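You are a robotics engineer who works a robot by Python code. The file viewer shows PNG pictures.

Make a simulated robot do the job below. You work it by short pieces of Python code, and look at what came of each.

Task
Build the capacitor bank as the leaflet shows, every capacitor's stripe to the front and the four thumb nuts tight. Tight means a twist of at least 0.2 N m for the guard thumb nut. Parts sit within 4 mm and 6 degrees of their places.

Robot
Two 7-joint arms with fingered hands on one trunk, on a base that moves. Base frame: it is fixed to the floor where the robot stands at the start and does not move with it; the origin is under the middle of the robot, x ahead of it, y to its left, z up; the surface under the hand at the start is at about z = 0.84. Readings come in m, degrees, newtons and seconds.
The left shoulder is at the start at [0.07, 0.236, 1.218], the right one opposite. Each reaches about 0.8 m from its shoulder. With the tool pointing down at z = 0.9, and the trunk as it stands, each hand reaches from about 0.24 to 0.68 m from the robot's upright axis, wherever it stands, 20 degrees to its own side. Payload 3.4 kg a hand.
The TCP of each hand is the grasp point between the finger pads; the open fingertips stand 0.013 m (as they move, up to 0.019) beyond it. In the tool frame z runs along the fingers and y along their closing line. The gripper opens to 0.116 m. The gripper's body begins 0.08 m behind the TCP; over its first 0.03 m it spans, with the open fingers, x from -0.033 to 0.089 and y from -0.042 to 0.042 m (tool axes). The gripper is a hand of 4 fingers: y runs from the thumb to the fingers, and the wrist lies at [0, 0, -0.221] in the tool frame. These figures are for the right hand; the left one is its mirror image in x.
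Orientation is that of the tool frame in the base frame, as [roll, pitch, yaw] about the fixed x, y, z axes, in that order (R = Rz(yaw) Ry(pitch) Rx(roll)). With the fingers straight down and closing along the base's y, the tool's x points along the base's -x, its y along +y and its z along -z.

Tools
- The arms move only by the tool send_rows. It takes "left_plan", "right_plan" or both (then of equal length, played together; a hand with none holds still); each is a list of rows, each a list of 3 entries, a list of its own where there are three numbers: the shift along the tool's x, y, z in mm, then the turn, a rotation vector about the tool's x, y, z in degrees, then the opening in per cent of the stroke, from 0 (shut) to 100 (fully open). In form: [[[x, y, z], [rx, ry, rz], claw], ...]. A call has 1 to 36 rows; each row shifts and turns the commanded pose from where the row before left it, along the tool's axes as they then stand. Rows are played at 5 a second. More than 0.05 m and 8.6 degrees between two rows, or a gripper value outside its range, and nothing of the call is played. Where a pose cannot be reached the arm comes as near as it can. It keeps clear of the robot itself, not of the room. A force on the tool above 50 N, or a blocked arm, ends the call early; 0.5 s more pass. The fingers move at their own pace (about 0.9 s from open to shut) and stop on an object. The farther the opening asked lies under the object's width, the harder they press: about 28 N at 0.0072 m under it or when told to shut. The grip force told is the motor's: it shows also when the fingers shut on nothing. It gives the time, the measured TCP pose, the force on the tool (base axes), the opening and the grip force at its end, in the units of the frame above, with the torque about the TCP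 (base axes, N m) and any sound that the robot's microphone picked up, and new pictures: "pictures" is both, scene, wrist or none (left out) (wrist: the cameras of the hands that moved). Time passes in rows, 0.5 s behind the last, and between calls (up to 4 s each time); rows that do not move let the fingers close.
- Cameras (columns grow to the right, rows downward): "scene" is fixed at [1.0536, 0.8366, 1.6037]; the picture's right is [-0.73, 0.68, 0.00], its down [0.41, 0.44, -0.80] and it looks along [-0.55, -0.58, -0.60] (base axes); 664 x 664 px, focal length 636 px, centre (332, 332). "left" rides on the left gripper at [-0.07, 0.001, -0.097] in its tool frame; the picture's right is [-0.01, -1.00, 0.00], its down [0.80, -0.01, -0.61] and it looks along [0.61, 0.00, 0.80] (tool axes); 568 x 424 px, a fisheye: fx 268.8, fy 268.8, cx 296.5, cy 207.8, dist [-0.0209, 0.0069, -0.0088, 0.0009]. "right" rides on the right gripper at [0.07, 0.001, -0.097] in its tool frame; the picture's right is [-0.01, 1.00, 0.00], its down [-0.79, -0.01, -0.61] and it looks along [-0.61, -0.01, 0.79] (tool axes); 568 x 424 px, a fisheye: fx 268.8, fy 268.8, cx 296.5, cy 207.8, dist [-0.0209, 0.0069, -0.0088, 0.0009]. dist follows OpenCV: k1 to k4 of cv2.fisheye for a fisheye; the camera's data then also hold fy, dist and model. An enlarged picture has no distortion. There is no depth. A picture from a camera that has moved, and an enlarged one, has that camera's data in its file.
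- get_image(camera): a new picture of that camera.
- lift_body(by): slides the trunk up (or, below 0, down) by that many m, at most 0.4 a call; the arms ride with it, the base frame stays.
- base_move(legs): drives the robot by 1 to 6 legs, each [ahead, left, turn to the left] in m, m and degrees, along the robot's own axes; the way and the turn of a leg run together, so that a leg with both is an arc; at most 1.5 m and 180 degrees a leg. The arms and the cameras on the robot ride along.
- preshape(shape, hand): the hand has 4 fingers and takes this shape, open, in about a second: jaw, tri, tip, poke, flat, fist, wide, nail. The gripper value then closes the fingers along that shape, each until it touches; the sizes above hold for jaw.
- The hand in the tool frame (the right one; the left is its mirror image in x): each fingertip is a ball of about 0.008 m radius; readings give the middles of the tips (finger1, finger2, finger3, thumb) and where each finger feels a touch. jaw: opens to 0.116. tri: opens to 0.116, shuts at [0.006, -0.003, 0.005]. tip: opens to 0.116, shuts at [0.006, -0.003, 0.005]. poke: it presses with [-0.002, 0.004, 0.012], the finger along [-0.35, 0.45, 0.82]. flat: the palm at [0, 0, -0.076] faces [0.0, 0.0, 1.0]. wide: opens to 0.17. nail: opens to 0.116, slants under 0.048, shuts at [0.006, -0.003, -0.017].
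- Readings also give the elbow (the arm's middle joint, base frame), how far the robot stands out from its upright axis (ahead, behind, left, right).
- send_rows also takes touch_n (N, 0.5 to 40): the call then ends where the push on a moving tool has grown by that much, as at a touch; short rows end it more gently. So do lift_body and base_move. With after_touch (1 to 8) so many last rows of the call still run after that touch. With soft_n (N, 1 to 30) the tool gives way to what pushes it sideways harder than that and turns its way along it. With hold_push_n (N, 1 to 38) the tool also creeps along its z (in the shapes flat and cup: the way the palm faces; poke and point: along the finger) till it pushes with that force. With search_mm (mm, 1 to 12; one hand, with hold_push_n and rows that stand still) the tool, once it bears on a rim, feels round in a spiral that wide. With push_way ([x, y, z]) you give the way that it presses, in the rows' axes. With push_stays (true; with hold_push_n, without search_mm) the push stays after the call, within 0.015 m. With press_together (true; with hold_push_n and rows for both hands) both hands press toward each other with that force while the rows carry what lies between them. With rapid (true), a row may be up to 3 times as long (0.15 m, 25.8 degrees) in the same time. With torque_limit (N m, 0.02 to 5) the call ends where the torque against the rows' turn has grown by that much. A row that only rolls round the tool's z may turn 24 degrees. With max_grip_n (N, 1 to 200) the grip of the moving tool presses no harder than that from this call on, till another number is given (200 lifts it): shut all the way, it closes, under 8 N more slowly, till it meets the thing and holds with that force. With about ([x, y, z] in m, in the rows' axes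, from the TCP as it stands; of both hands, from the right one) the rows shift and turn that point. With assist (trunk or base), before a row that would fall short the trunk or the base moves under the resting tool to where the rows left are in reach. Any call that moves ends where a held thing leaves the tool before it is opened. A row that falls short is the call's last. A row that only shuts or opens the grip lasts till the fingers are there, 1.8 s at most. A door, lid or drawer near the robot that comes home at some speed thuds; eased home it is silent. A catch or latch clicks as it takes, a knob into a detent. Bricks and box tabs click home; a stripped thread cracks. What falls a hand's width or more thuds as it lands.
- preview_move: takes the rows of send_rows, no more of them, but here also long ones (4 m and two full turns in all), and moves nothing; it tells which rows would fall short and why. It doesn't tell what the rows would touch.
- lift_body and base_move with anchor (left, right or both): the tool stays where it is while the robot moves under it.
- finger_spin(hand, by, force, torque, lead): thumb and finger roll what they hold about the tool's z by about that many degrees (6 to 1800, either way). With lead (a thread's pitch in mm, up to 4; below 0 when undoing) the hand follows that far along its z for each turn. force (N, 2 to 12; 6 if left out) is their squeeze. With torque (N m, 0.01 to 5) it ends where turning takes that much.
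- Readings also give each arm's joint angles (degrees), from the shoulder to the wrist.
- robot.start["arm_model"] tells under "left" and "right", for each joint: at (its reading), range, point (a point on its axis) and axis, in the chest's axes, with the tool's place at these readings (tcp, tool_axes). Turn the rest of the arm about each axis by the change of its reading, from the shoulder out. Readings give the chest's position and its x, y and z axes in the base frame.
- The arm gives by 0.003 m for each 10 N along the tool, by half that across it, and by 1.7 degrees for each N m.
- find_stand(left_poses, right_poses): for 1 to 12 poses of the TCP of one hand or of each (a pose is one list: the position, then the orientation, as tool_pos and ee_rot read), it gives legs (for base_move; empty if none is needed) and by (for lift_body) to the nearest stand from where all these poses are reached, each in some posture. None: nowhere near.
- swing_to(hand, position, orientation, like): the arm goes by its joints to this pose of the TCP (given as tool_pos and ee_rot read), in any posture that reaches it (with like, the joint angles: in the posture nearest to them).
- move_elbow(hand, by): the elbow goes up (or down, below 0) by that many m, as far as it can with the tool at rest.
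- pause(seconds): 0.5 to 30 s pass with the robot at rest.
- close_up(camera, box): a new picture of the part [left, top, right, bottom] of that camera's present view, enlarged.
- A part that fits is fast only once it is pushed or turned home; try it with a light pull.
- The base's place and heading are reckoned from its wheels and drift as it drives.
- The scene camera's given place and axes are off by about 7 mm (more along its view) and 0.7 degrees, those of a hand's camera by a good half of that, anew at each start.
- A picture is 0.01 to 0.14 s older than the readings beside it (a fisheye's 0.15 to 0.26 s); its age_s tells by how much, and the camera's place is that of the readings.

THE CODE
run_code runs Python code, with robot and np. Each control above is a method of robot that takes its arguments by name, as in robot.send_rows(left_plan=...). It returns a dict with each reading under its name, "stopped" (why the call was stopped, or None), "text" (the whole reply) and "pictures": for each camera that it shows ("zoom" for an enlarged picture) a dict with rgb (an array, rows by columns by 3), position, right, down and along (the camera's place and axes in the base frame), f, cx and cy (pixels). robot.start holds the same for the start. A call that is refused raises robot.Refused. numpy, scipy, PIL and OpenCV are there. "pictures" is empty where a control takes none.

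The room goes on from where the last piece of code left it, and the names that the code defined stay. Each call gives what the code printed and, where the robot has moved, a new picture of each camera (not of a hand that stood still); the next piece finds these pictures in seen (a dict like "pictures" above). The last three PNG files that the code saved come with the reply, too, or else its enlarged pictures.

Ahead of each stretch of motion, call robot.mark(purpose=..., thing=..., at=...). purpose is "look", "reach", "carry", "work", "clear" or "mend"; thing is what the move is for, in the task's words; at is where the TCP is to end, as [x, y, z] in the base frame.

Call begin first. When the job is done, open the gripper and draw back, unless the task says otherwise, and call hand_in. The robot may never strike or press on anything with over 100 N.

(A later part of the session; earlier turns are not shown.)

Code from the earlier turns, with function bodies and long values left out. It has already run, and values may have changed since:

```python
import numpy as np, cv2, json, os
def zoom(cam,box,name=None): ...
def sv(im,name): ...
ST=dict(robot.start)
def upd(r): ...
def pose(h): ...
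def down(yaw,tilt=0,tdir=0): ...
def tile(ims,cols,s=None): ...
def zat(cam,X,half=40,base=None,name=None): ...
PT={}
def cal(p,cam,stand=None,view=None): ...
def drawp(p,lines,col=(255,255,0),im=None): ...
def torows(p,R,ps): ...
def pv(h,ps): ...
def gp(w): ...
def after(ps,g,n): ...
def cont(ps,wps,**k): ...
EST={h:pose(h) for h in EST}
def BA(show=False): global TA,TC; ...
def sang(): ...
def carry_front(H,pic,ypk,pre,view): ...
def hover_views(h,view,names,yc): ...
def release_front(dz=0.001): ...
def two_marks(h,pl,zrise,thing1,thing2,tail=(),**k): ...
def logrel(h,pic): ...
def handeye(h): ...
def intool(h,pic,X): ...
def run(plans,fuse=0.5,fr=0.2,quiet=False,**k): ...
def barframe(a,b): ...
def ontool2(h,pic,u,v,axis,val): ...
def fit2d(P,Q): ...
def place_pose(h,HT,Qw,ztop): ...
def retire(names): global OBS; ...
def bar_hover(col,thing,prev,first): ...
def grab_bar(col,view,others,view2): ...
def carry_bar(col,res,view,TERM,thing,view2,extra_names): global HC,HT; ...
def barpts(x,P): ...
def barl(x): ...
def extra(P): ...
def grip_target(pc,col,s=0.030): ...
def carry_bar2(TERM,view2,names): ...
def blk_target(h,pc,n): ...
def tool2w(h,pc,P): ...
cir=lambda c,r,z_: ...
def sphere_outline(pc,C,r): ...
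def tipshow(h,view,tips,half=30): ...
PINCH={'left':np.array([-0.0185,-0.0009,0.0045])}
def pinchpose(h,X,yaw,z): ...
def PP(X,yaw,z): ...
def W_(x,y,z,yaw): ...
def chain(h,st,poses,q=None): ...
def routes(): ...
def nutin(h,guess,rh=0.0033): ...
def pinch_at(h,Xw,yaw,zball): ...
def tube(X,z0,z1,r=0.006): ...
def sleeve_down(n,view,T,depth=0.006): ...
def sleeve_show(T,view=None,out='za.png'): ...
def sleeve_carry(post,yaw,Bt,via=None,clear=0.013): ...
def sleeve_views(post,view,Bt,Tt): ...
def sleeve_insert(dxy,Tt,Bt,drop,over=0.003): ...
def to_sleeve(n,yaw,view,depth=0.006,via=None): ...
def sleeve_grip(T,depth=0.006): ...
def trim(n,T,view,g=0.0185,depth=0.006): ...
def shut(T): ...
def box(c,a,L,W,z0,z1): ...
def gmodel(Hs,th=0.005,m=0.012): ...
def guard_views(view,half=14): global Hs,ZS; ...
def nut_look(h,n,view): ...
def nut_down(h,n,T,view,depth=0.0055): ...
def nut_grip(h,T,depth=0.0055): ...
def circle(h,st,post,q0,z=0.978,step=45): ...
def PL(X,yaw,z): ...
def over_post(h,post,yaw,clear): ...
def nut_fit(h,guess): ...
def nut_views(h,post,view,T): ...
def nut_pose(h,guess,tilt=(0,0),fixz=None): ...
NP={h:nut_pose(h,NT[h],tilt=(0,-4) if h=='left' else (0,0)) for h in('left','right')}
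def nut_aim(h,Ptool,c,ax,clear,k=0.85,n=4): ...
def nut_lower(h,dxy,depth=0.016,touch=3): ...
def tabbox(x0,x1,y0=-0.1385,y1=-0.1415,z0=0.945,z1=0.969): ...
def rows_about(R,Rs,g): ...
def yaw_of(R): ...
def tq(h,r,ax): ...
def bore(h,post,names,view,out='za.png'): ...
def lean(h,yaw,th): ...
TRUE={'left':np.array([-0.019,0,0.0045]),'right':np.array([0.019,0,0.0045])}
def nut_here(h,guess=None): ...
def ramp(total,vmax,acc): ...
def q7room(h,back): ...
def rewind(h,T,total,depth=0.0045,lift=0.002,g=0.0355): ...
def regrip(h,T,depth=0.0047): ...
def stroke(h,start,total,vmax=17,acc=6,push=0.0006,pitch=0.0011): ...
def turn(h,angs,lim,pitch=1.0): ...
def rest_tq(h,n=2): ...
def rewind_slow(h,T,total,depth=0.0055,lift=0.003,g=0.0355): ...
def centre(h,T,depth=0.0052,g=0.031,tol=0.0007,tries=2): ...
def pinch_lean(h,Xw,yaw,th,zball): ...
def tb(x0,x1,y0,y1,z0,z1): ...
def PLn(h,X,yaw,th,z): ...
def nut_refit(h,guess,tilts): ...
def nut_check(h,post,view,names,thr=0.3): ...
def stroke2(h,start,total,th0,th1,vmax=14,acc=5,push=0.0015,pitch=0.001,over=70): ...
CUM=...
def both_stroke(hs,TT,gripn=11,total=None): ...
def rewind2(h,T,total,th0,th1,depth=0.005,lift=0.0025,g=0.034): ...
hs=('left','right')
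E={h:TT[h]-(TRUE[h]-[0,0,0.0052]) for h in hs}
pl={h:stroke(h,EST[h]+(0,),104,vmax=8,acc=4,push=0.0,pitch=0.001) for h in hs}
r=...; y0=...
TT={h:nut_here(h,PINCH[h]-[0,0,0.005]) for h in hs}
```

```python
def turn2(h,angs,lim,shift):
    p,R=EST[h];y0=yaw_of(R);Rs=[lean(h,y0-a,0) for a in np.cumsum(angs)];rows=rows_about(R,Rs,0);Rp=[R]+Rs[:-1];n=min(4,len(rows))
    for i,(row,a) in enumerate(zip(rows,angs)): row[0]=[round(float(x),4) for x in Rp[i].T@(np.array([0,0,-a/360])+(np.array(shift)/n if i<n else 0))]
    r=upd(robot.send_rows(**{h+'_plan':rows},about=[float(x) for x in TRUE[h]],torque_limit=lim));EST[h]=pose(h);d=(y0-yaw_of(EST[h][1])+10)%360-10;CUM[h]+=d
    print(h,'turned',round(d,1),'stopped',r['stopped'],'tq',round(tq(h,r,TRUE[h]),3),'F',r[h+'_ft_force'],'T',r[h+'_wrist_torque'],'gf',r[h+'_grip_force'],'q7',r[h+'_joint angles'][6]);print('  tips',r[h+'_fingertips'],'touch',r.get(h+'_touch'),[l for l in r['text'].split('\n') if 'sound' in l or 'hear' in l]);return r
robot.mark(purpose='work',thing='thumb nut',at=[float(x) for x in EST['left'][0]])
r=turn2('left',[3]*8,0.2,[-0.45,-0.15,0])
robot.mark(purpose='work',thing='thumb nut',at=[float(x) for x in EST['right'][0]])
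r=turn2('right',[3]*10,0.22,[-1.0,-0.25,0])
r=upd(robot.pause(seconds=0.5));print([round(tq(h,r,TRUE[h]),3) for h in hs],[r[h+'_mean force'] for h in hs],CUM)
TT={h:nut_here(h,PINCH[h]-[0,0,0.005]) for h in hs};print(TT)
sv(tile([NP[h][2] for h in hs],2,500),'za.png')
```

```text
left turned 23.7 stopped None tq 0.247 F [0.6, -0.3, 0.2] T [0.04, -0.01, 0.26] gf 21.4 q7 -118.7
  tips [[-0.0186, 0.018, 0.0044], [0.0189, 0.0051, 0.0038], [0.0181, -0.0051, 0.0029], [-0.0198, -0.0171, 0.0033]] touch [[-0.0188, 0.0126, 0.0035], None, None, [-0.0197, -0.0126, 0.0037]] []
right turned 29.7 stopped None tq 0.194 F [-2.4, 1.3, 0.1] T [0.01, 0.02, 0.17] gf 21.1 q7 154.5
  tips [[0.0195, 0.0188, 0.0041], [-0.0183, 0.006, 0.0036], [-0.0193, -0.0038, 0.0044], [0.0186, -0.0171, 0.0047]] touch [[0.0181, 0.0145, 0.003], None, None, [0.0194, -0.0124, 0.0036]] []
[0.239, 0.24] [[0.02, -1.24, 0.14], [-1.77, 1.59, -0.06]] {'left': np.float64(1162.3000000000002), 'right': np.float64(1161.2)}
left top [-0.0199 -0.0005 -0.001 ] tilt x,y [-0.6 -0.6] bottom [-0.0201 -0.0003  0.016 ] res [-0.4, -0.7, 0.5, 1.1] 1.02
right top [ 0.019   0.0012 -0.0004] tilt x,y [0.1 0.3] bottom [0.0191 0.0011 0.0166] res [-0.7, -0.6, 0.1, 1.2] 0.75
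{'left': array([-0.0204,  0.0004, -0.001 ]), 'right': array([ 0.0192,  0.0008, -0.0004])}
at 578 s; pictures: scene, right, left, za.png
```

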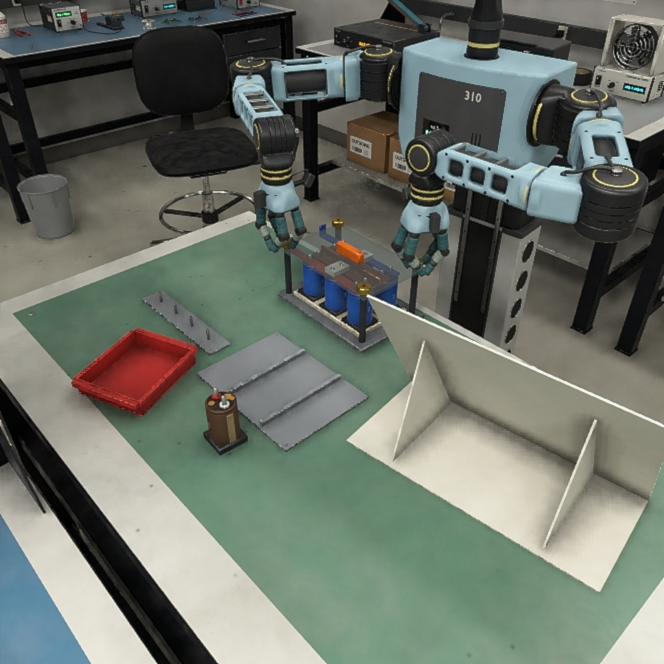

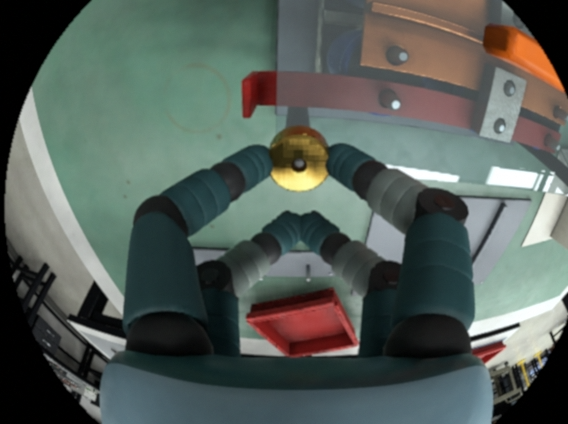

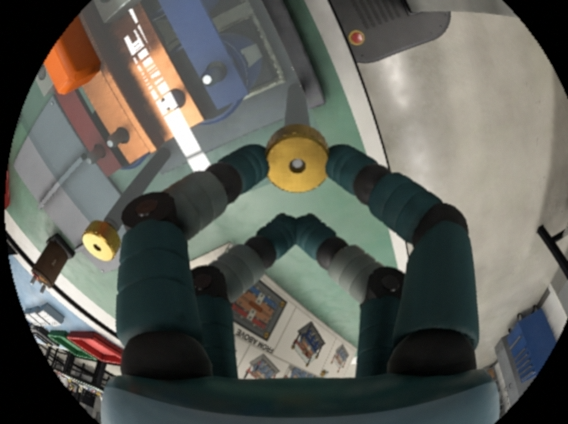

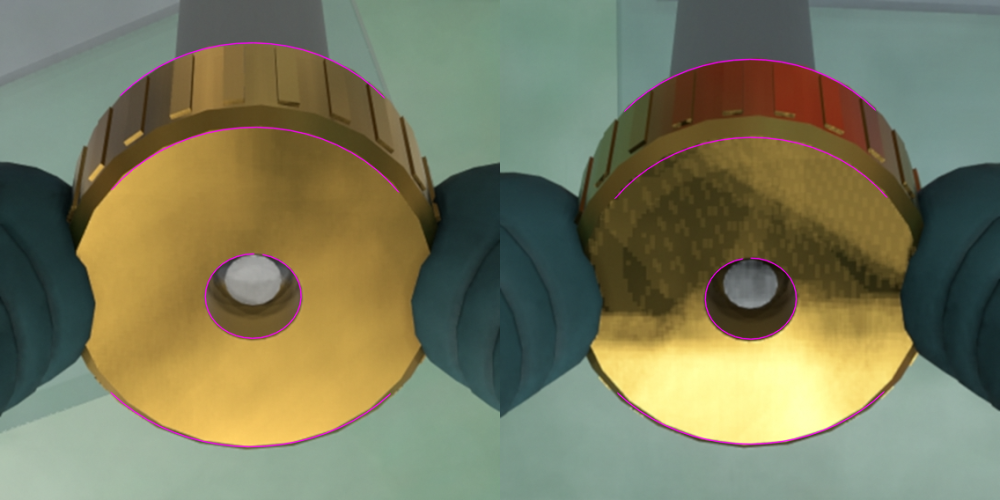

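```python
im0=[NP[h][2] for h in hs]
robot.mark(purpose='work',thing='thumb nut',at=[float(x) for x in EST['left'][0]])
r=turn2('left',[3]*6,0.2,[0,-0.1,0])
robot.mark(purpose='work',thing='thumb nut',at=[float(x) for x in EST['right'][0]])
r=turn2('right',[2.5]*5,0.2,[-0.25,0.25,0])
for i in range(2):
    r=upd(robot.pause(seconds=0.5));print([round(tq(h,r,TRUE[h]),3) for h in hs],[r[h+'_mean force'] for h in hs],CUM)
TT={h:nut_here(h,PINCH[h]-[0,0,0.005]) for h in hs};print(TT)
sv(tile(im0+[NP[h][2] for h in hs],2,500),'za.png')
```

```text
left turned 18.0 stopped None tq 0.286 F [1.8, -0.7, -0.2] T [0.04, -0.06, 0.32] gf 21.3 q7 -137.4
  tips [[-0.0186, 0.018, 0.0044], [0.0189, 0.0051, 0.0038], [0.0181, -0.0051, 0.0029], [-0.0198, -0.0171, 0.0033]] touch [[-0.019, 0.0127, 0.0043], None, None, [-0.0176, -0.0127, 0.0035]] []
right turned 12.5 stopped None tq 0.27 F [-2.6, 1.7, 0.0] T [-0.03, -0.01, 0.25] gf 21.0 q7 166.4
  tips [[0.0195, 0.0188, 0.0041], [-0.0183, 0.006, 0.0036], [-0.0193, -0.0038, 0.0044], [0.018, -0.0181, 0.0037]] touch [[0.0172, 0.0134, 0.0037], None, None, [0.0192, -0.0135, 0.004]] []
[0.301, 0.266] [[2.18, -0.72, 0.42], [-2.71, 0.95, 0.32]] {'left': np.float64(1180.3000000000002), 'right': np.float64(1173.7)}
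[0.299, 0.255] [[2.78, -0.21, 0.3], [-2.35, 1.33, -0.15]] {'left': np.float64(1180.3000000000002), 'right': np.float64(1173.7)}
left top [-0.02   -0.0005 -0.0006] tilt x,y [-0.1 -0.1] bottom [-0.0201 -0.0004  0.0164] res [-0.4, -0.7, 0.2, 1.4] 0.78
right top [ 0.0193  0.001  -0.0007] tilt x,y [0.1 0.3] bottom [0.0194 0.001  0.0163] res [-0.3, -0.9, 0.2, 1.4] 1.16
{'left': array([-0.0205,  0.0004, -0.0006]), 'right': array([ 0.0195,  0.0006, -0.0007])}
at 582 s; pictures: scene, right, left, za.png
```

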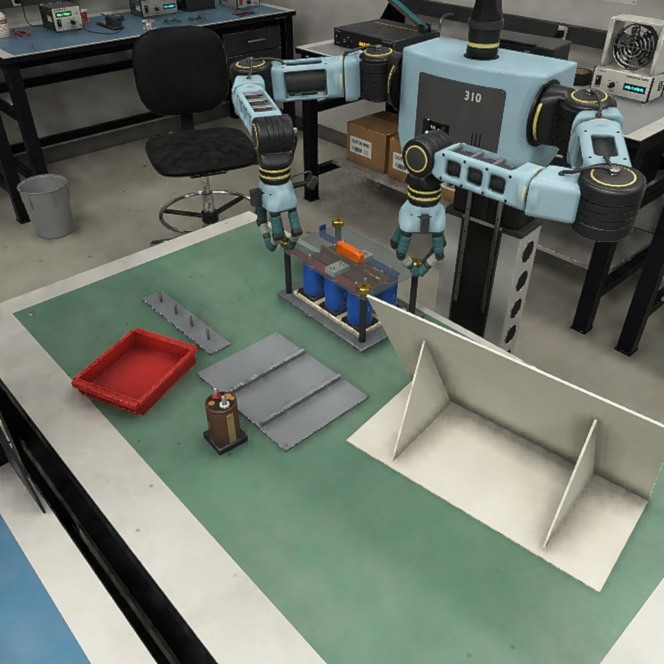

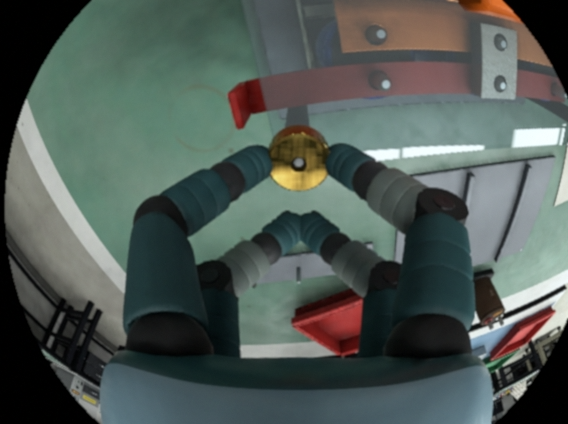

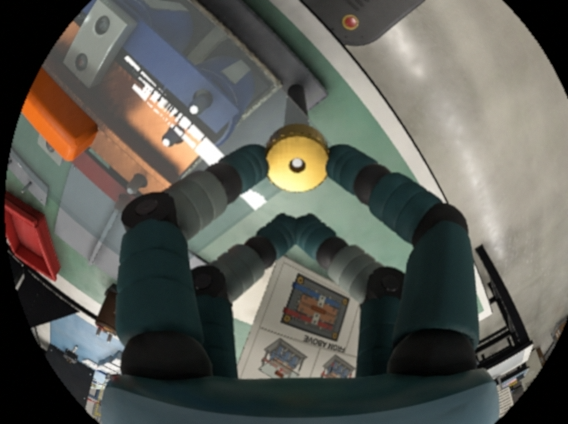

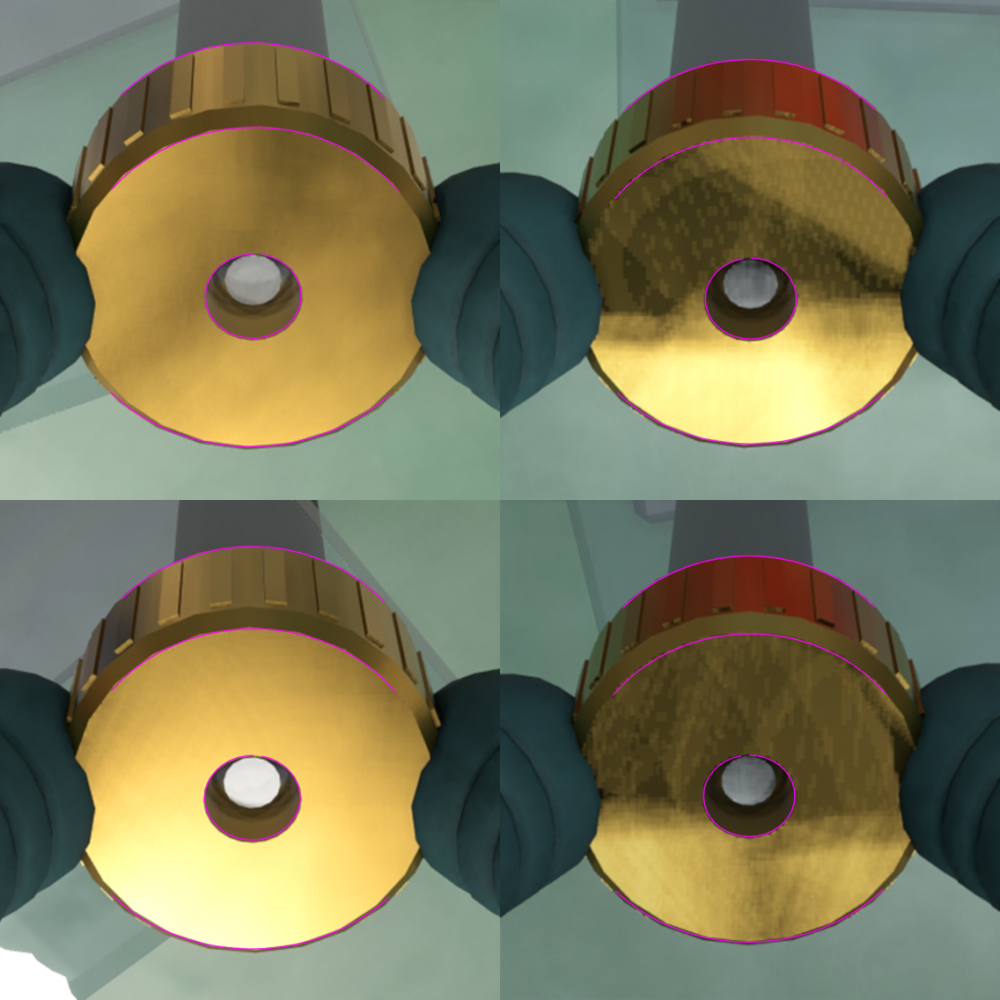

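```python
print(robot.start['arm_model']['right']['joints'][-1] if 'joints' in robot.start['arm_model']['right'] else robot.start['arm_model']['right'])
ps=stroke('right',EST['right']+(0,),18,vmax=3,acc=3,push=0)
print(robot.preview_move(right_plan=torows(*EST['right'],ps))['text'])
```

```text
{'at': [-8.09, 128.99, 26.3, 115.46, -49.03, 85.63, 126.09], 'range': [[-66.0, 170.0], [-23.0, 147.0], [-147.0, 147.0], [2.0, 144.0], [-164.0, 164.0], [-115.0, 115.0], [-172.0, 172.0]], 'point': [[0.0668, -0.1685, 0.0004], [0.0668, -0.2354, 0.0004], [0.074, -0.2991, 0.0516], [0.1174, -0.4398, 0.1772], [0.2096, -0.3996, 0.189], [0.3762, -0.2787, 0.1741], [0.3765, -0.2787, 0.1191]], 'axis': [[0.0, -1.0, 0.0006], [-0.9904, 0.0001, 0.1381], [0.0869, -0.7769, 0.6236], [-0.3426, 0.5645, 0.751], [0.8072, 0.5858, -0.0721], [-0.5875, 0.8092, -0.0033], [0.0052, -0.0002, -1.0]], 'slides': [False, False, False, False, False, False, False], 'tcp': [0.3773, -0.2788, -0.0473], 'tool_axes': [[-1.0, 0.0018, -0.0052], [0.0018, 1.0, -0.0002], [0.0052, -0.0002, -1.0]]}
right hand would fall short: row 6 (row 6: joint 3, 7 at its end (1 is at the shoulder); short by 0.002 m and 3.0 degrees; another posture of the arm reaches the last pose; with assist the robot looks for a place from which the rows are in reach)
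right fingertips at the last pose, as now bent (base frame): [[0.332, -0.049, 0.977], [0.358, -0.079, 0.977], [0.353, -0.087, 0.977], [0.314, -0.08, 0.977]]
at 582 s; pictures: scene
```

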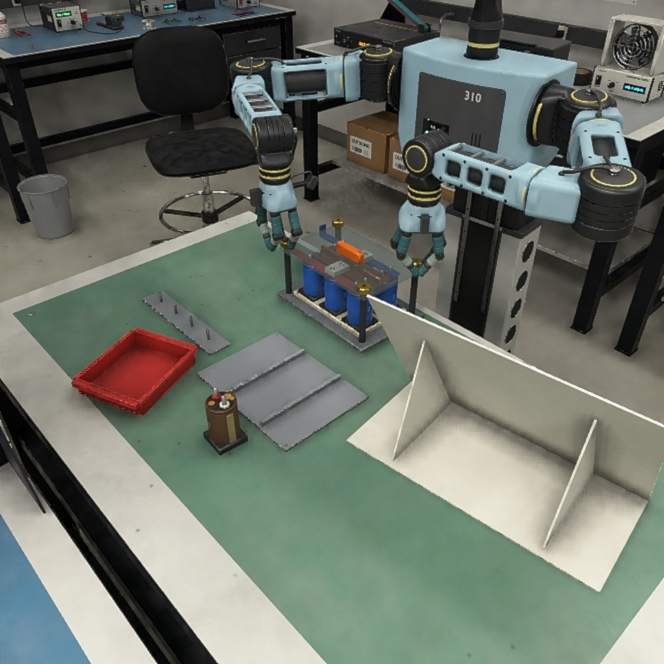

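```python
h='right'
ps=rewind2(h,TT[h],45,0,0,depth=0.0052,lift=0.001,g=0.031)
robot.mark(purpose='work',thing='thumb nut',at=[float(x) for x in ps[-1][0]])
r=run({h:ps},rapid=True)
T=nut_here(h,PINCH[h]-[0,0,0.005]);e=T-(TRUE[h]-[0,0,0.0052]);print(T,e,'open baseline torque',r['right_wrist_torque'])
if abs(e[0])<0.002 and abs(e[1])<0.0022 and abs(e[2])<0.002:
    p,R=EST[h];p1=p+R@e*0.85
    r=run({h:[(p1,R,gp(0.030))]+[(p1,R,0.0)]*6},max_grip_n=21,fuse=0)
    TT[h]=nut_here(h,PINCH[h]-[0,0,0.005]);print(TT[h],tq(h,r,TRUE[h]))
sv(NP[h][2],'za.png')
```

```text
right err mm [-1.3  0.3  0.1] deg [ 0.06  0.28 -0.3 ]
t 586.1 stopped: None
right [0.3368, -0.0529, 0.9802] [179.8, -0.2, -148.2] F [0.1, -0.2, -0.3] T [-0.01, -0.01, -0.02] w 0.0321 gf 0.1 q [84.8, 49.5, -88.0, 111.5, -93.8, 89.3, 124.0] elb [0.1846, -0.3201, 1.209]
['left_mean force: [3.88, 2.88, -0.17]', 'left_touch: [[-0.0194, 0.0128, 0.0043], -, -, [-0.0188, -0.0139, 0.0038]]', 'right_mean force: [0.17, 0.12, -0.11]', "right joints allow a turn about the tool's z of: [40.0, -290.0]"]
right top [ 0.0188 -0.0004  0.0004] tilt x,y [ 0.2 -0.1] bottom [ 0.0188 -0.0004  0.0174] res [-0.2, -1.1, 0.3, 1.4] 1.01
[ 0.019  -0.0008  0.0004] [ 0.     -0.0008  0.0011] open baseline torque [-0.01, -0.01, -0.02]
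right err mm [1.5 0.6 0.9] deg [ 0.05  0.22 -0.24]
t 588.6 stopped: None
right [0.3393, -0.053, 0.9801] [179.8, -0.2, -148.2] F [1.2, -0.1, 0.0] T [0.06, -0.02, -0.01] w 0.0159 gf 20.9 q [84.7, 49.4, -88.1, 111.3, -94.0, 89.2, 123.8] elb [0.1846, -0.3201, 1.209]
['left_mean force: [4.05, 2.81, -0.03]', 'left_touch: [[-0.0191, 0.0139, 0.0042], -, -, [-0.0189, -0.0129, 0.0031]]', 'right_mean force: [0.07, 0.26, 0.03]', 'right_touch: [[0.0188, 0.0126, 0.0036], -, -, [0.0176, -0.0133, 0.0031]]', "right joints allow a turn about the tool's z of: [40.0, -290.0]"]
right top [ 0.0194  0.0003 -0.0003] tilt x,y [ 0.2 -0.2] bottom [0.0193 0.0003 0.0167] res [-0.1, -1.0, 0.2, 1.4] 0.98
[ 0.0196 -0.0001 -0.0003] -0.006496424409212435
at 589 s; pictures: scene, right, za.png
```

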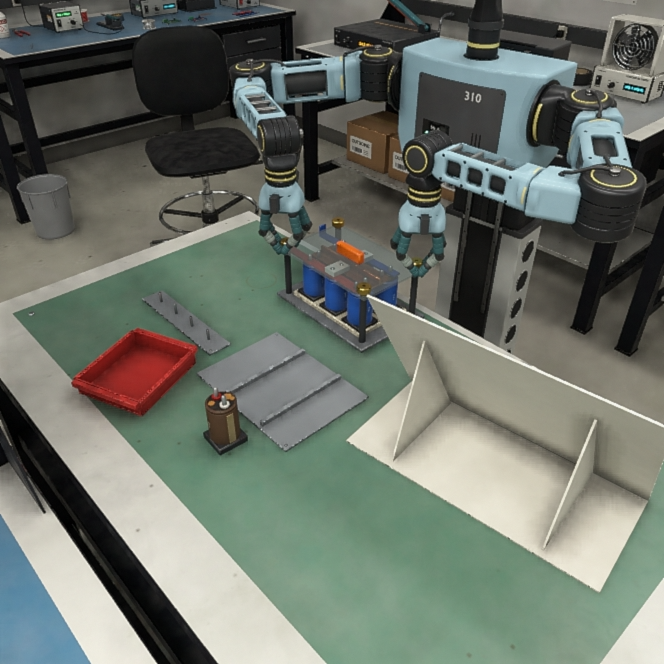

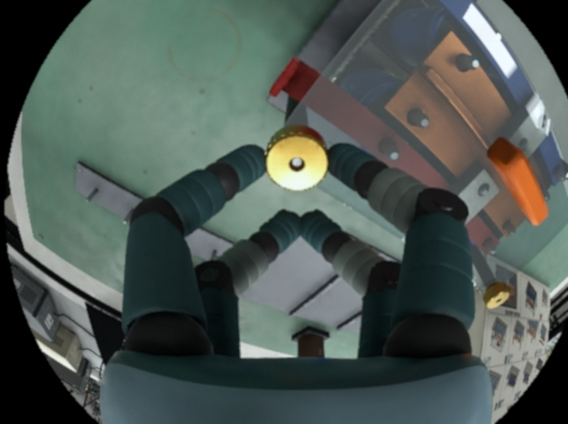

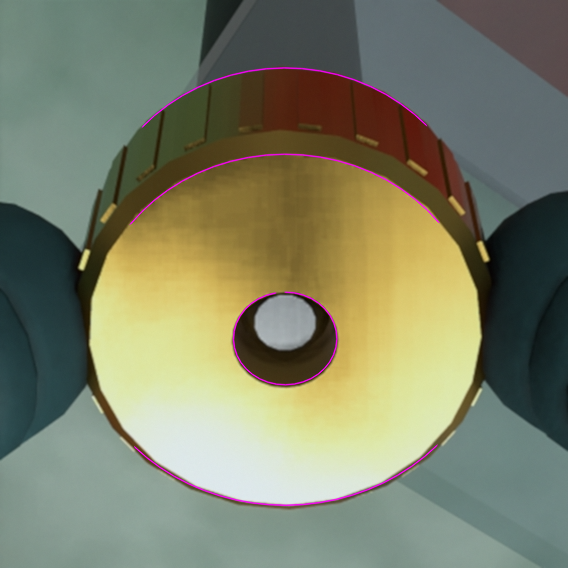

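```python
robot.mark(purpose='work',thing='thumb nut',at=[float(x) for x in EST['right'][0]])
r=turn2('right',[3]*6+[2.5]*6,0.32,[0,0,0])
for i in range(2):
    r=upd(robot.pause(seconds=0.5));print([round(tq(h,r,TRUE[h]),3) for h in hs],[r[h+'_mean force'] for h in hs])
TT={h:nut_here(h,PINCH[h]-[0,0,0.005]) for h in hs};print(TT)
sv(tile([NP[h][2] for h in hs],2,500),'za.png')
```

```text
right turned 33.1 stopped None tq 0.352 F [-0.7, 1.7, 0.0] T [0.02, 0.01, 0.32] gf 20.9 q7 155.0
  tips [[0.019, 0.0181, 0.0044], [-0.0194, 0.0064, 0.0036], [-0.0182, -0.0045, 0.0043], [0.0178, -0.0179, 0.0032]] touch [[0.0183, 0.0123, 0.0044], None, None, [0.0191, -0.013, 0.0035]] []
[-0.019, 0.339] [[4.56, 2.38, -0.24], [-1.25, 2.06, -0.12]]
[0.015, 0.321] [[4.45, 3.31, 0.31], [-0.66, 1.64, 0.22]]
left top [-0.0219 -0.0004 -0.0007] tilt x,y [-0.1 -0.1] bottom [-0.0219 -0.0003  0.0163] res [-0.4, -0.8, 0.3, 1.4] 0.97
right top [ 0.0189  0.0007 -0.0005] tilt x,y [0.1 0.3] bottom [0.019  0.0007 0.0165] res [-0.3, -1.0, 0.2, 1.3] 1.04
{'left': array([-0.0224,  0.0005, -0.0007]), 'right': array([ 0.0191,  0.0003, -0.0005])}
at 594 s; pictures: scene, right, za.png
```

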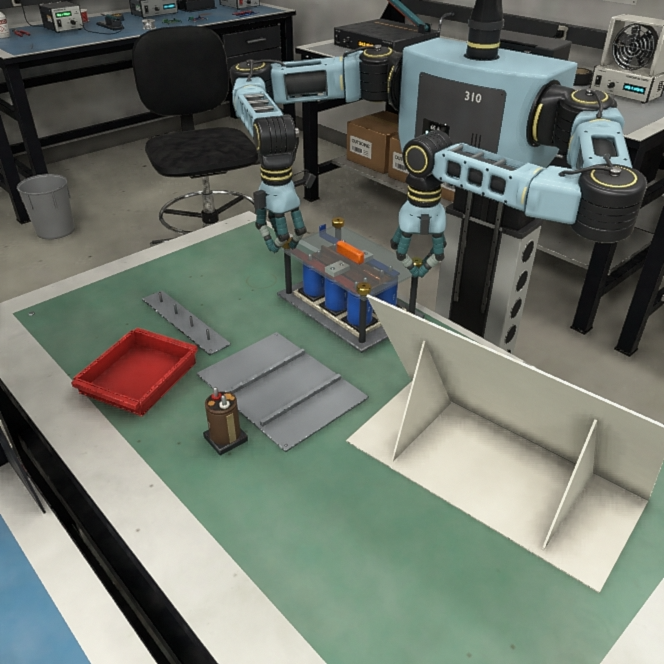

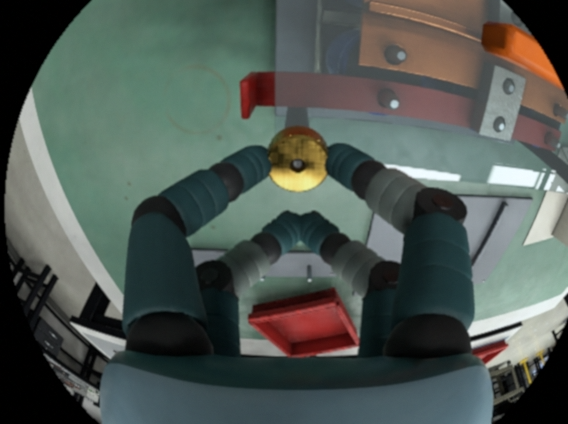

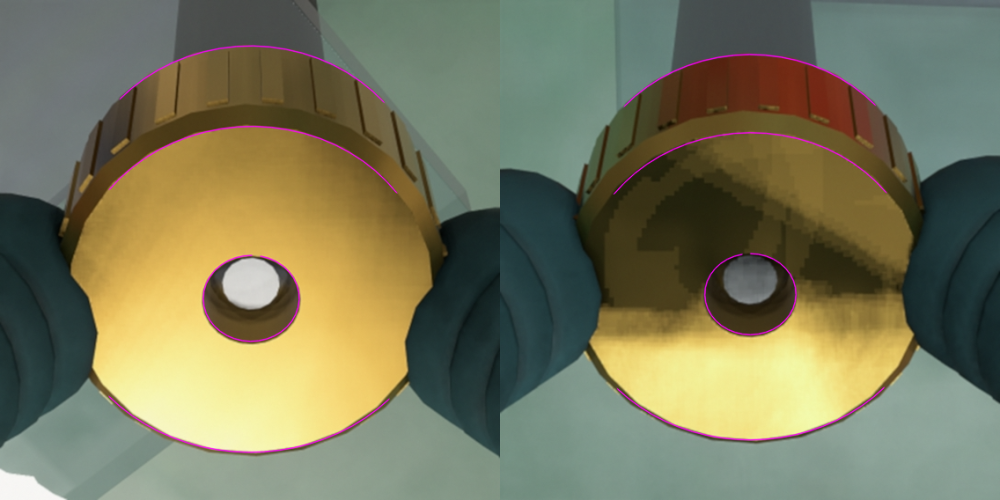

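```python
print([k for k in robot.start if 'left' not in k and 'right' not in k])
print(r['text'])
print([k for k in ST if k not in robot.start])
print({k:ST[k] for k in ST if 'sound' in k or 'hear' in k})
```

```text
['stopped', 'text', 't', 'robot x, y, heading', 'stands out', 'chest position', 'chest axes', 'pictures', 'arm_model']
t: 594.0
left_tool_pos: [0.2104, 0.1884, 0.9804]
left_ee_rot: [180.0, 0.1, 45.0]
left_ft_force: [3.9, 2.9, 0.5]
left_mean force: [4.45, 3.31, 0.31]
left_wrist_torque: [0.07, -0.03, 0.03]
left_grip_width: 0.0147
left_grip_force: 20.9
left_shape: tip
left_fingertips: [[-0.0186, 0.018, 0.0044], [0.0189, 0.0051, 0.0038], [0.0181, -0.0051, 0.0029], [-0.0183, -0.0182, 0.0036]]
left_touch: [[-0.0195, 0.0127, 0.0035], -, -, [-0.0197, -0.0134, 0.0047]]
left_joint angles: [83.1, 38.2, -88.6, 129.1, -96.1, 91.2, -137.9]
left_elbow: [0.1594, 0.4904, 1.1954]
right_tool_pos: [0.3407, -0.0639, 0.9797]
right_ee_rot: [-180.0, 0.2, 178.9]
right_ft_force: [-1.2, 1.9, -1.1]
right_mean force: [-0.66, 1.64, 0.22]
right_wrist_torque: [0.01, -0.03, 0.29]
right_grip_width: 0.0156
right_grip_force: 21.2
right_shape: jaw
right_fingertips: [[0.019, 0.0181, 0.0044], [-0.0194, 0.0064, 0.0036], [-0.0182, -0.0045, 0.0043], [0.0178, -0.0179, 0.0032]]
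right_touch: [[0.0183, 0.0133, 0.0041], -, -, [0.0192, -0.0135, 0.0029]]
right_joint angles: [83.5, 51.1, -86.7, 111.5, -94.7, 89.8, 155.1]
right_elbow: [0.1766, -0.3256, 1.2077]
trunk travel left (down, up): [-0.73, 0.21]
robot x, y, heading: [-0.1142, 0.0806, 4.2]
stands out: [0.491, 0.263, 0.443, 0.494]
chest position: [-0.11, 0.0882, 1.2255]
chest axes: [[0.9977, 0.0671, -0.0038], [-0.0671, 0.9977, -0.0006], [0.0037, 0.0009, 1.0]]
["left joints allow a turn about the tool's z of", 'left_mean force', 'left_touch', 'right_mean force', 'stopped in row 11 (left hand)', 'stopped in row 9 (left hand)', 'right_touch', "right joints allow a turn about the tool's z of", 'stopped in row 10 (right hand)', 'stopped in row 12 (left hand)', 'stopped in row 8 (left hand)', 'cut short', 'right hand out of reach, approached as far as the arm can', 'stopped in row 6 (right hand)', 'stopped in row 12 (right hand)', 'stopped in row 33 (right hand)', 'stopped in row 16 (right hand)', 'stopped in row 17 (left hand)', 'stopped in row 18 (right hand)', 'stopped in row 24 (left hand)', 'stopped in row 10 (left hand)', 'stopped in row 24 (right hand)']
{}
at 594 s; pictures: none, as the robot has not moved
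```

```python
p,R=EST['right'];y=yaw_of(R)
psR=[(p+[0,0,0.001],R,gp(0.029)),(p+[0,0,0.003],R,gp(0.034)),(p+[0,0,0.008],R,gp(0.036))]
psR+=cont(psR,[dict(p=p+[0,-0.003,0.05],g=gp(0.045),r=0.02,v=0.02),dict(p=[0.29,-0.19,1.085],R=down(-105),g=100)],v=0.03)
psL=rewind2('left',TT['left'],20,0,0,depth=0.0052,lift=0.001,g=0.033)
print(len(psL),len(psR))
if pv('right',psR) and pv('left',psL):
    robot.mark(purpose='clear',thing='thumb nut',at=[float(x) for x in psR[-1][0]])
    r=run({'left':psL,'right':psR+after(psR,100,1)})
    h='left';T=nut_here(h,PINCH[h]-[0,0,0.005]);e=T-(TRUE[h]-[0,0,0.0052]);print(T,e)
    sv(NP[h][2],'za.png')
```

```text
7 17
17 rows; every row is in reach
7 rows; every row is in reach
Traceback (most recent call last):
  File "code231", line 8, in <module>
    r=run({'left':psL,'right':psR+after(psR,100,1)})
  File "code60", line 6, in run
    r=upd(robot.send_rows(**{h+'_plan':rw[i:i+36] for h,rw in rows.items()},**k))
          ~~~~~~~~~~~~~~~^^^^^^^^^^^^^^^^^^^^^^^^^^^^^^^^^^^^^^^^^^^^^^^^^^^^^^^
Refused: row 4 steps farther than a row can; nothing moved
at 594 s; pictures: scene
```

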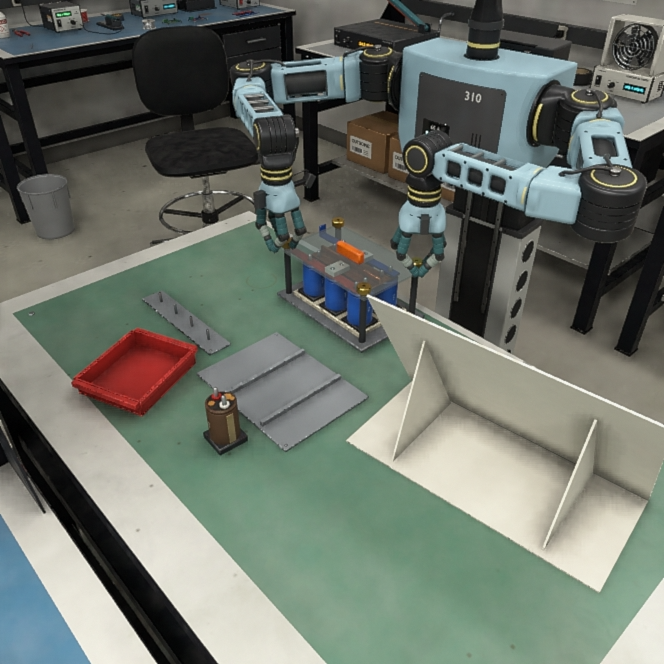

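```python
psL=rewind_slow('left',TT['left'],20,depth=0.0052,lift=0.001,g=0.032)
if pv('left',psL):
    robot.mark(purpose='clear',thing='thumb nut',at=[float(x) for x in psR[-1][0]])
    r=run({'left':psL,'right':psR+after(psR,100,1)})
    h='left';T=nut_here(h,PINCH[h]-[0,0,0.005]);e=T-(TRUE[h]-[0,0,0.0052]);print(T,e)
    sv(NP[h][2],'za.png')
```

```text
8 rows; every row is in reach
left err mm [-0.1  0.2  0.3] deg [-0.13 -0.05 -0.7 ]
right err mm [-0.3 -0.5  0.2] deg [ 0.08  0.29 -0.2 ]
t 599.0 stopped: None
left [0.2009, 0.1888, 0.9797] [179.9, 0.1, 64.9] F [0.1, -0.1, -0.3] T [-0.03, 0.02, 0.02] w 0.0335 gf 0.1 q [82.2, 38.8, -87.9, 130.8, -96.6, 91.6, -117.0] elb [0.1562, 0.4923, 1.1956]
right [0.2897, -0.1905, 1.0852] [179.7, 0.0, -105.2] F [0.1, -0.3, 0.7] T [0.05, 0.0, 0.02] w 0.115 gf 0.0 q [89.5, 77.1, -73.7, 122.4, -81.3, 103.5, 65.4] elb [0.0778, -0.3961, 1.2319]
["left joints allow a turn about the tool's z of: [50.0, -290.0]", "right joints allow a turn about the tool's z of: [100.0, -230.0]"]
left top [-0.0161  0.0001  0.0002] tilt x,y [0.  0.1] bottom [-0.0161  0.0001  0.0172] res [-0.5, -0.7, 0.4, 1.4] 0.75
[-0.0166  0.001   0.0002] [0.0024 0.001  0.0009]
at 599 s; pictures: scene, right, left, za.png
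```

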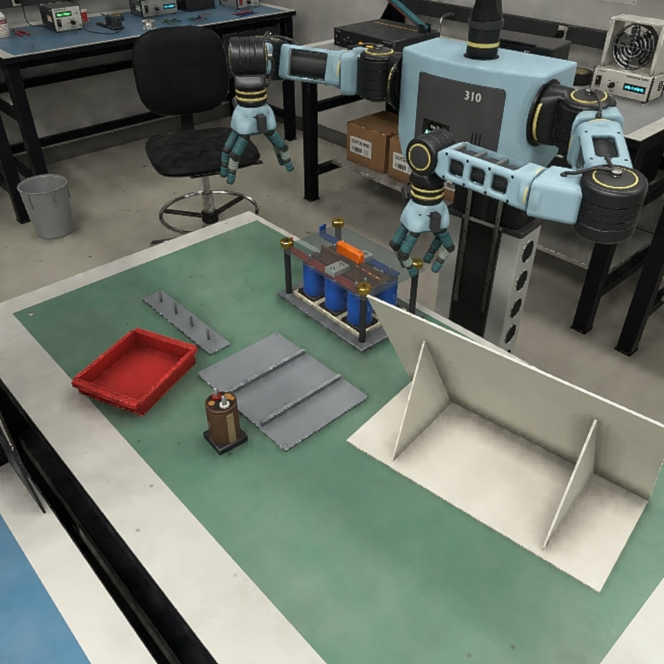

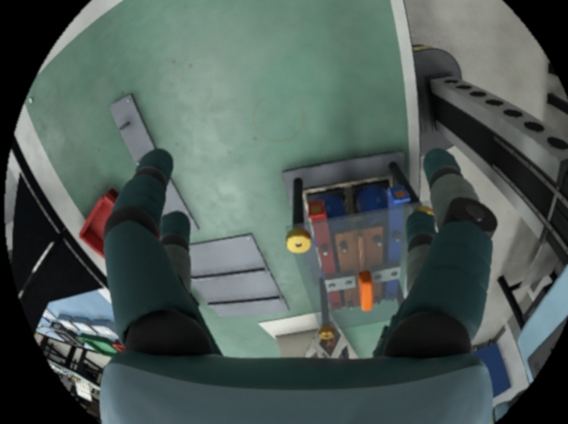

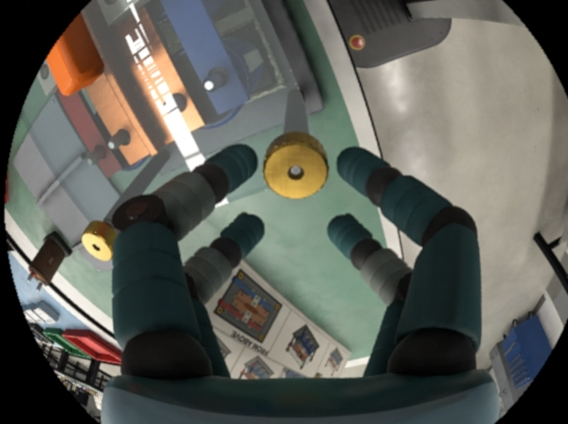

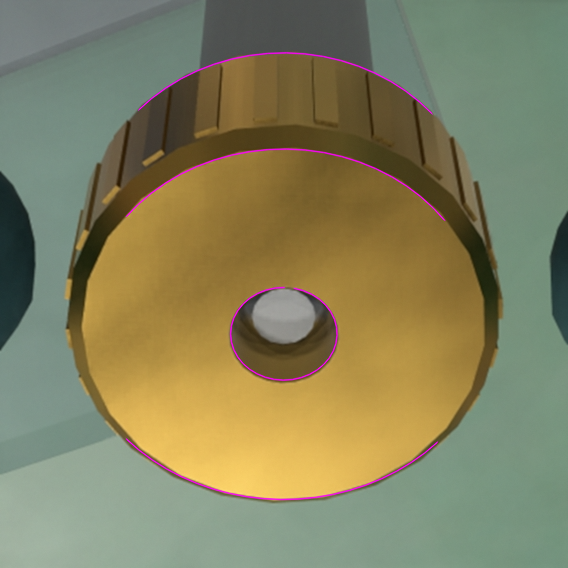

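```python
h='left';p,R=EST[h]
robot.mark(purpose='mend',thing='thumb nut',at=[float(x) for x in p+R@e])
r=run({h:[(p+R@e*0.9,R,gp(0.030))]*3},quiet=True,fuse=0)
T=nut_here(h,PINCH[h]-[0,0,0.005]);e=T-(TRUE[h]-[0,0,0.0052]);print(T,e)
if abs(e[0])<0.0011 and abs(e[1])<0.0014 and abs(e[2])<0.0015:
    p,R=EST[h];p1=p+R@e*0.7
    r=run({h:[(p1,R,0.0)]*6},max_grip_n=21,fuse=0)
    TT[h]=nut_here(h,PINCH[h]-[0,0,0.005]);print(TT[h],tq(h,r,TRUE[h]))
    if abs(TT[h][0]+0.019)<0.0011:
        robot.mark(purpose='work',thing='thumb nut',at=[float(x) for x in EST[h][0]])
        r=turn2(h,[3]*5+[2.5]*3,0.32,[0,0,0])
        r=upd(robot.pause(seconds=0.5));print(round(tq(h,r,TRUE[h]),3),r[h+'_mean force'])
        TT[h]=nut_here(h,PINCH[h]-[0,0,0.005]);print(TT[h])
sv(NP[h][2],'za.png')
```

```text
left top [-0.0184 -0.001  -0.0012] tilt x,y [-0.1 -0. ] bottom [-0.0184 -0.0009  0.0158] res [-0.4, -0.8, 0.4, 1.2] 1.04
[-0.0189 -0.0001 -0.0012] [ 0.0001 -0.0001 -0.0005]
left err mm [ 0.2 -1.  -1.7] deg [-0.02 -0.08 -0.66]
t 602.0 stopped: None
left [0.2028, 0.1894, 0.9774] [179.9, 0.0, 64.8] F [-1.1, 0.0, 0.2] T [0.04, 0.0, -0.05] w 0.0156 gf 20.8 q [82.0, 39.0, -88.1, 130.6, -96.9, 91.5, -117.6] elb [0.1595, 0.4936, 1.1925]
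['left_mean force: [-0.52, 0.18, -0.02]', 'left_touch: [[-0.0178, 0.0124, 0.004], -, -, [-0.019, -0.0128, 0.0045]]', 'right_mean force: [0.15, -0.16, 0.01]', "left joints allow a turn about the tool's z of: [50.0, -290.0]"]
left top [-0.0185 -0.0006 -0.0025] tilt x,y [-0.1  0.2] bottom [-0.0184 -0.0005  0.0145] res [-0.1, -0.6, 0.5, 1.6] 0.76
[-0.019   0.0003 -0.0025] -0.03960368380120319
left turned 22.9 stopped None tq 0.101 F [-5.9, -3.2, -0.2] T [-0.01, -0.02, 0.07] gf 21.1 q7 -140.3
  tips [[-0.0188, 0.0176, 0.0034], [0.0196, 0.004, 0.0038], [0.0196, -0.0057, 0.0039], [-0.0189, -0.0187, 0.0028]] touch [[-0.0166, 0.0127, 0.0045], None, None, [-0.0179, -0.0127, 0.0032]] []
0.126 [-5.47, -3.19, -0.18]
left top [-0.0163 -0.001  -0.0015] tilt x,y [-0.  0.] bottom [-0.0163 -0.0009  0.0155] res [-0.3, -0.8, 0.1, 1.3] 0.78
[-0.0168 -0.0001 -0.0015]
at 606 s; pictures: scene, left, za.png
```

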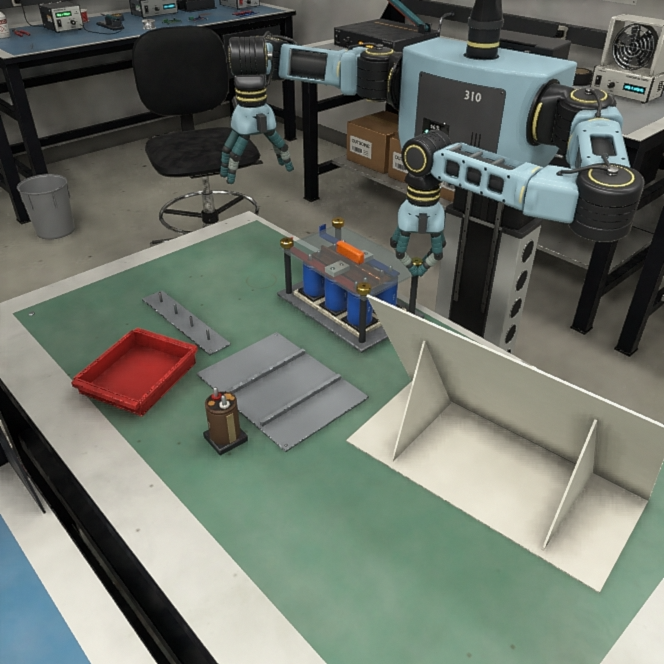

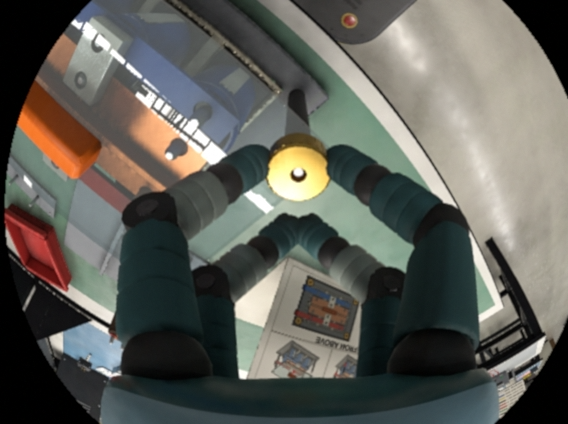

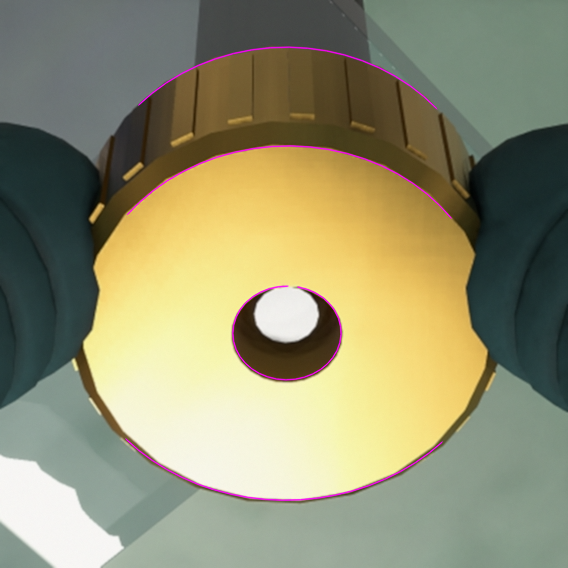

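```python
p,R=EST['left']
psL=[(p+[0,0,0.001],R,gp(0.029)),(p+[0,0,0.003],R,gp(0.035)),(p+[0,0,0.008],R,gp(0.038))]
psL+=cont(psL,[dict(p=p+[0,0.003,0.05],g=gp(0.046),r=0.02,v=0.02),dict(p=[0.17,0.29,1.085],R=down(80),g=100)],v=0.03)
if pv('left',psL):
    robot.mark(purpose='clear',thing='thumb nut',at=[float(x) for x in psL[-1][0]])
    r=run({'left':psL+after(psL,100,1)})
z1=zoom('scene',[262,200,442,380],'za.png')
ims=[zat('scene',PT[n]+[0,0,-0.006],13) for n in ('PFL','PBL','PFR','PBR')]
out=[]
for n,s in zip(('PFL','PBL','PFR','PBR'),ims):
    P=PT[n];sc=cal(s,'scene',0,'S');out.append(drawp(sc,[cir(P,0.0135,0.9805-0.001),cir(P,0.0085,0.9635)]))
sv(tile(ims+out,4,400),'zb.png')
z2=zoom('right',[270,150,450,330],'zc.png')
```

```text
12 rows; every row is in reach
left err mm [0.7 1.8 0.9] deg [-0.35 -0.24 -0.2 ]
t 608.6 stopped: None
left [0.1707, 0.2918, 1.0859] [179.7, 0.3, 79.8] F [0.6, 0.1, -0.5] T [0.0, -0.01, 0.01] w 0.1144 gf 0.1 q [92.0, 65.1, -72.0, 142.0, -73.9, 100.9, -115.5] elb [0.0625, 0.5727, 1.2378]
["left joints allow a turn about the tool's z of: [60.0, -290.0]"]
at 609 s; pictures: scene, left, za.png, zb.png, zc.png
```

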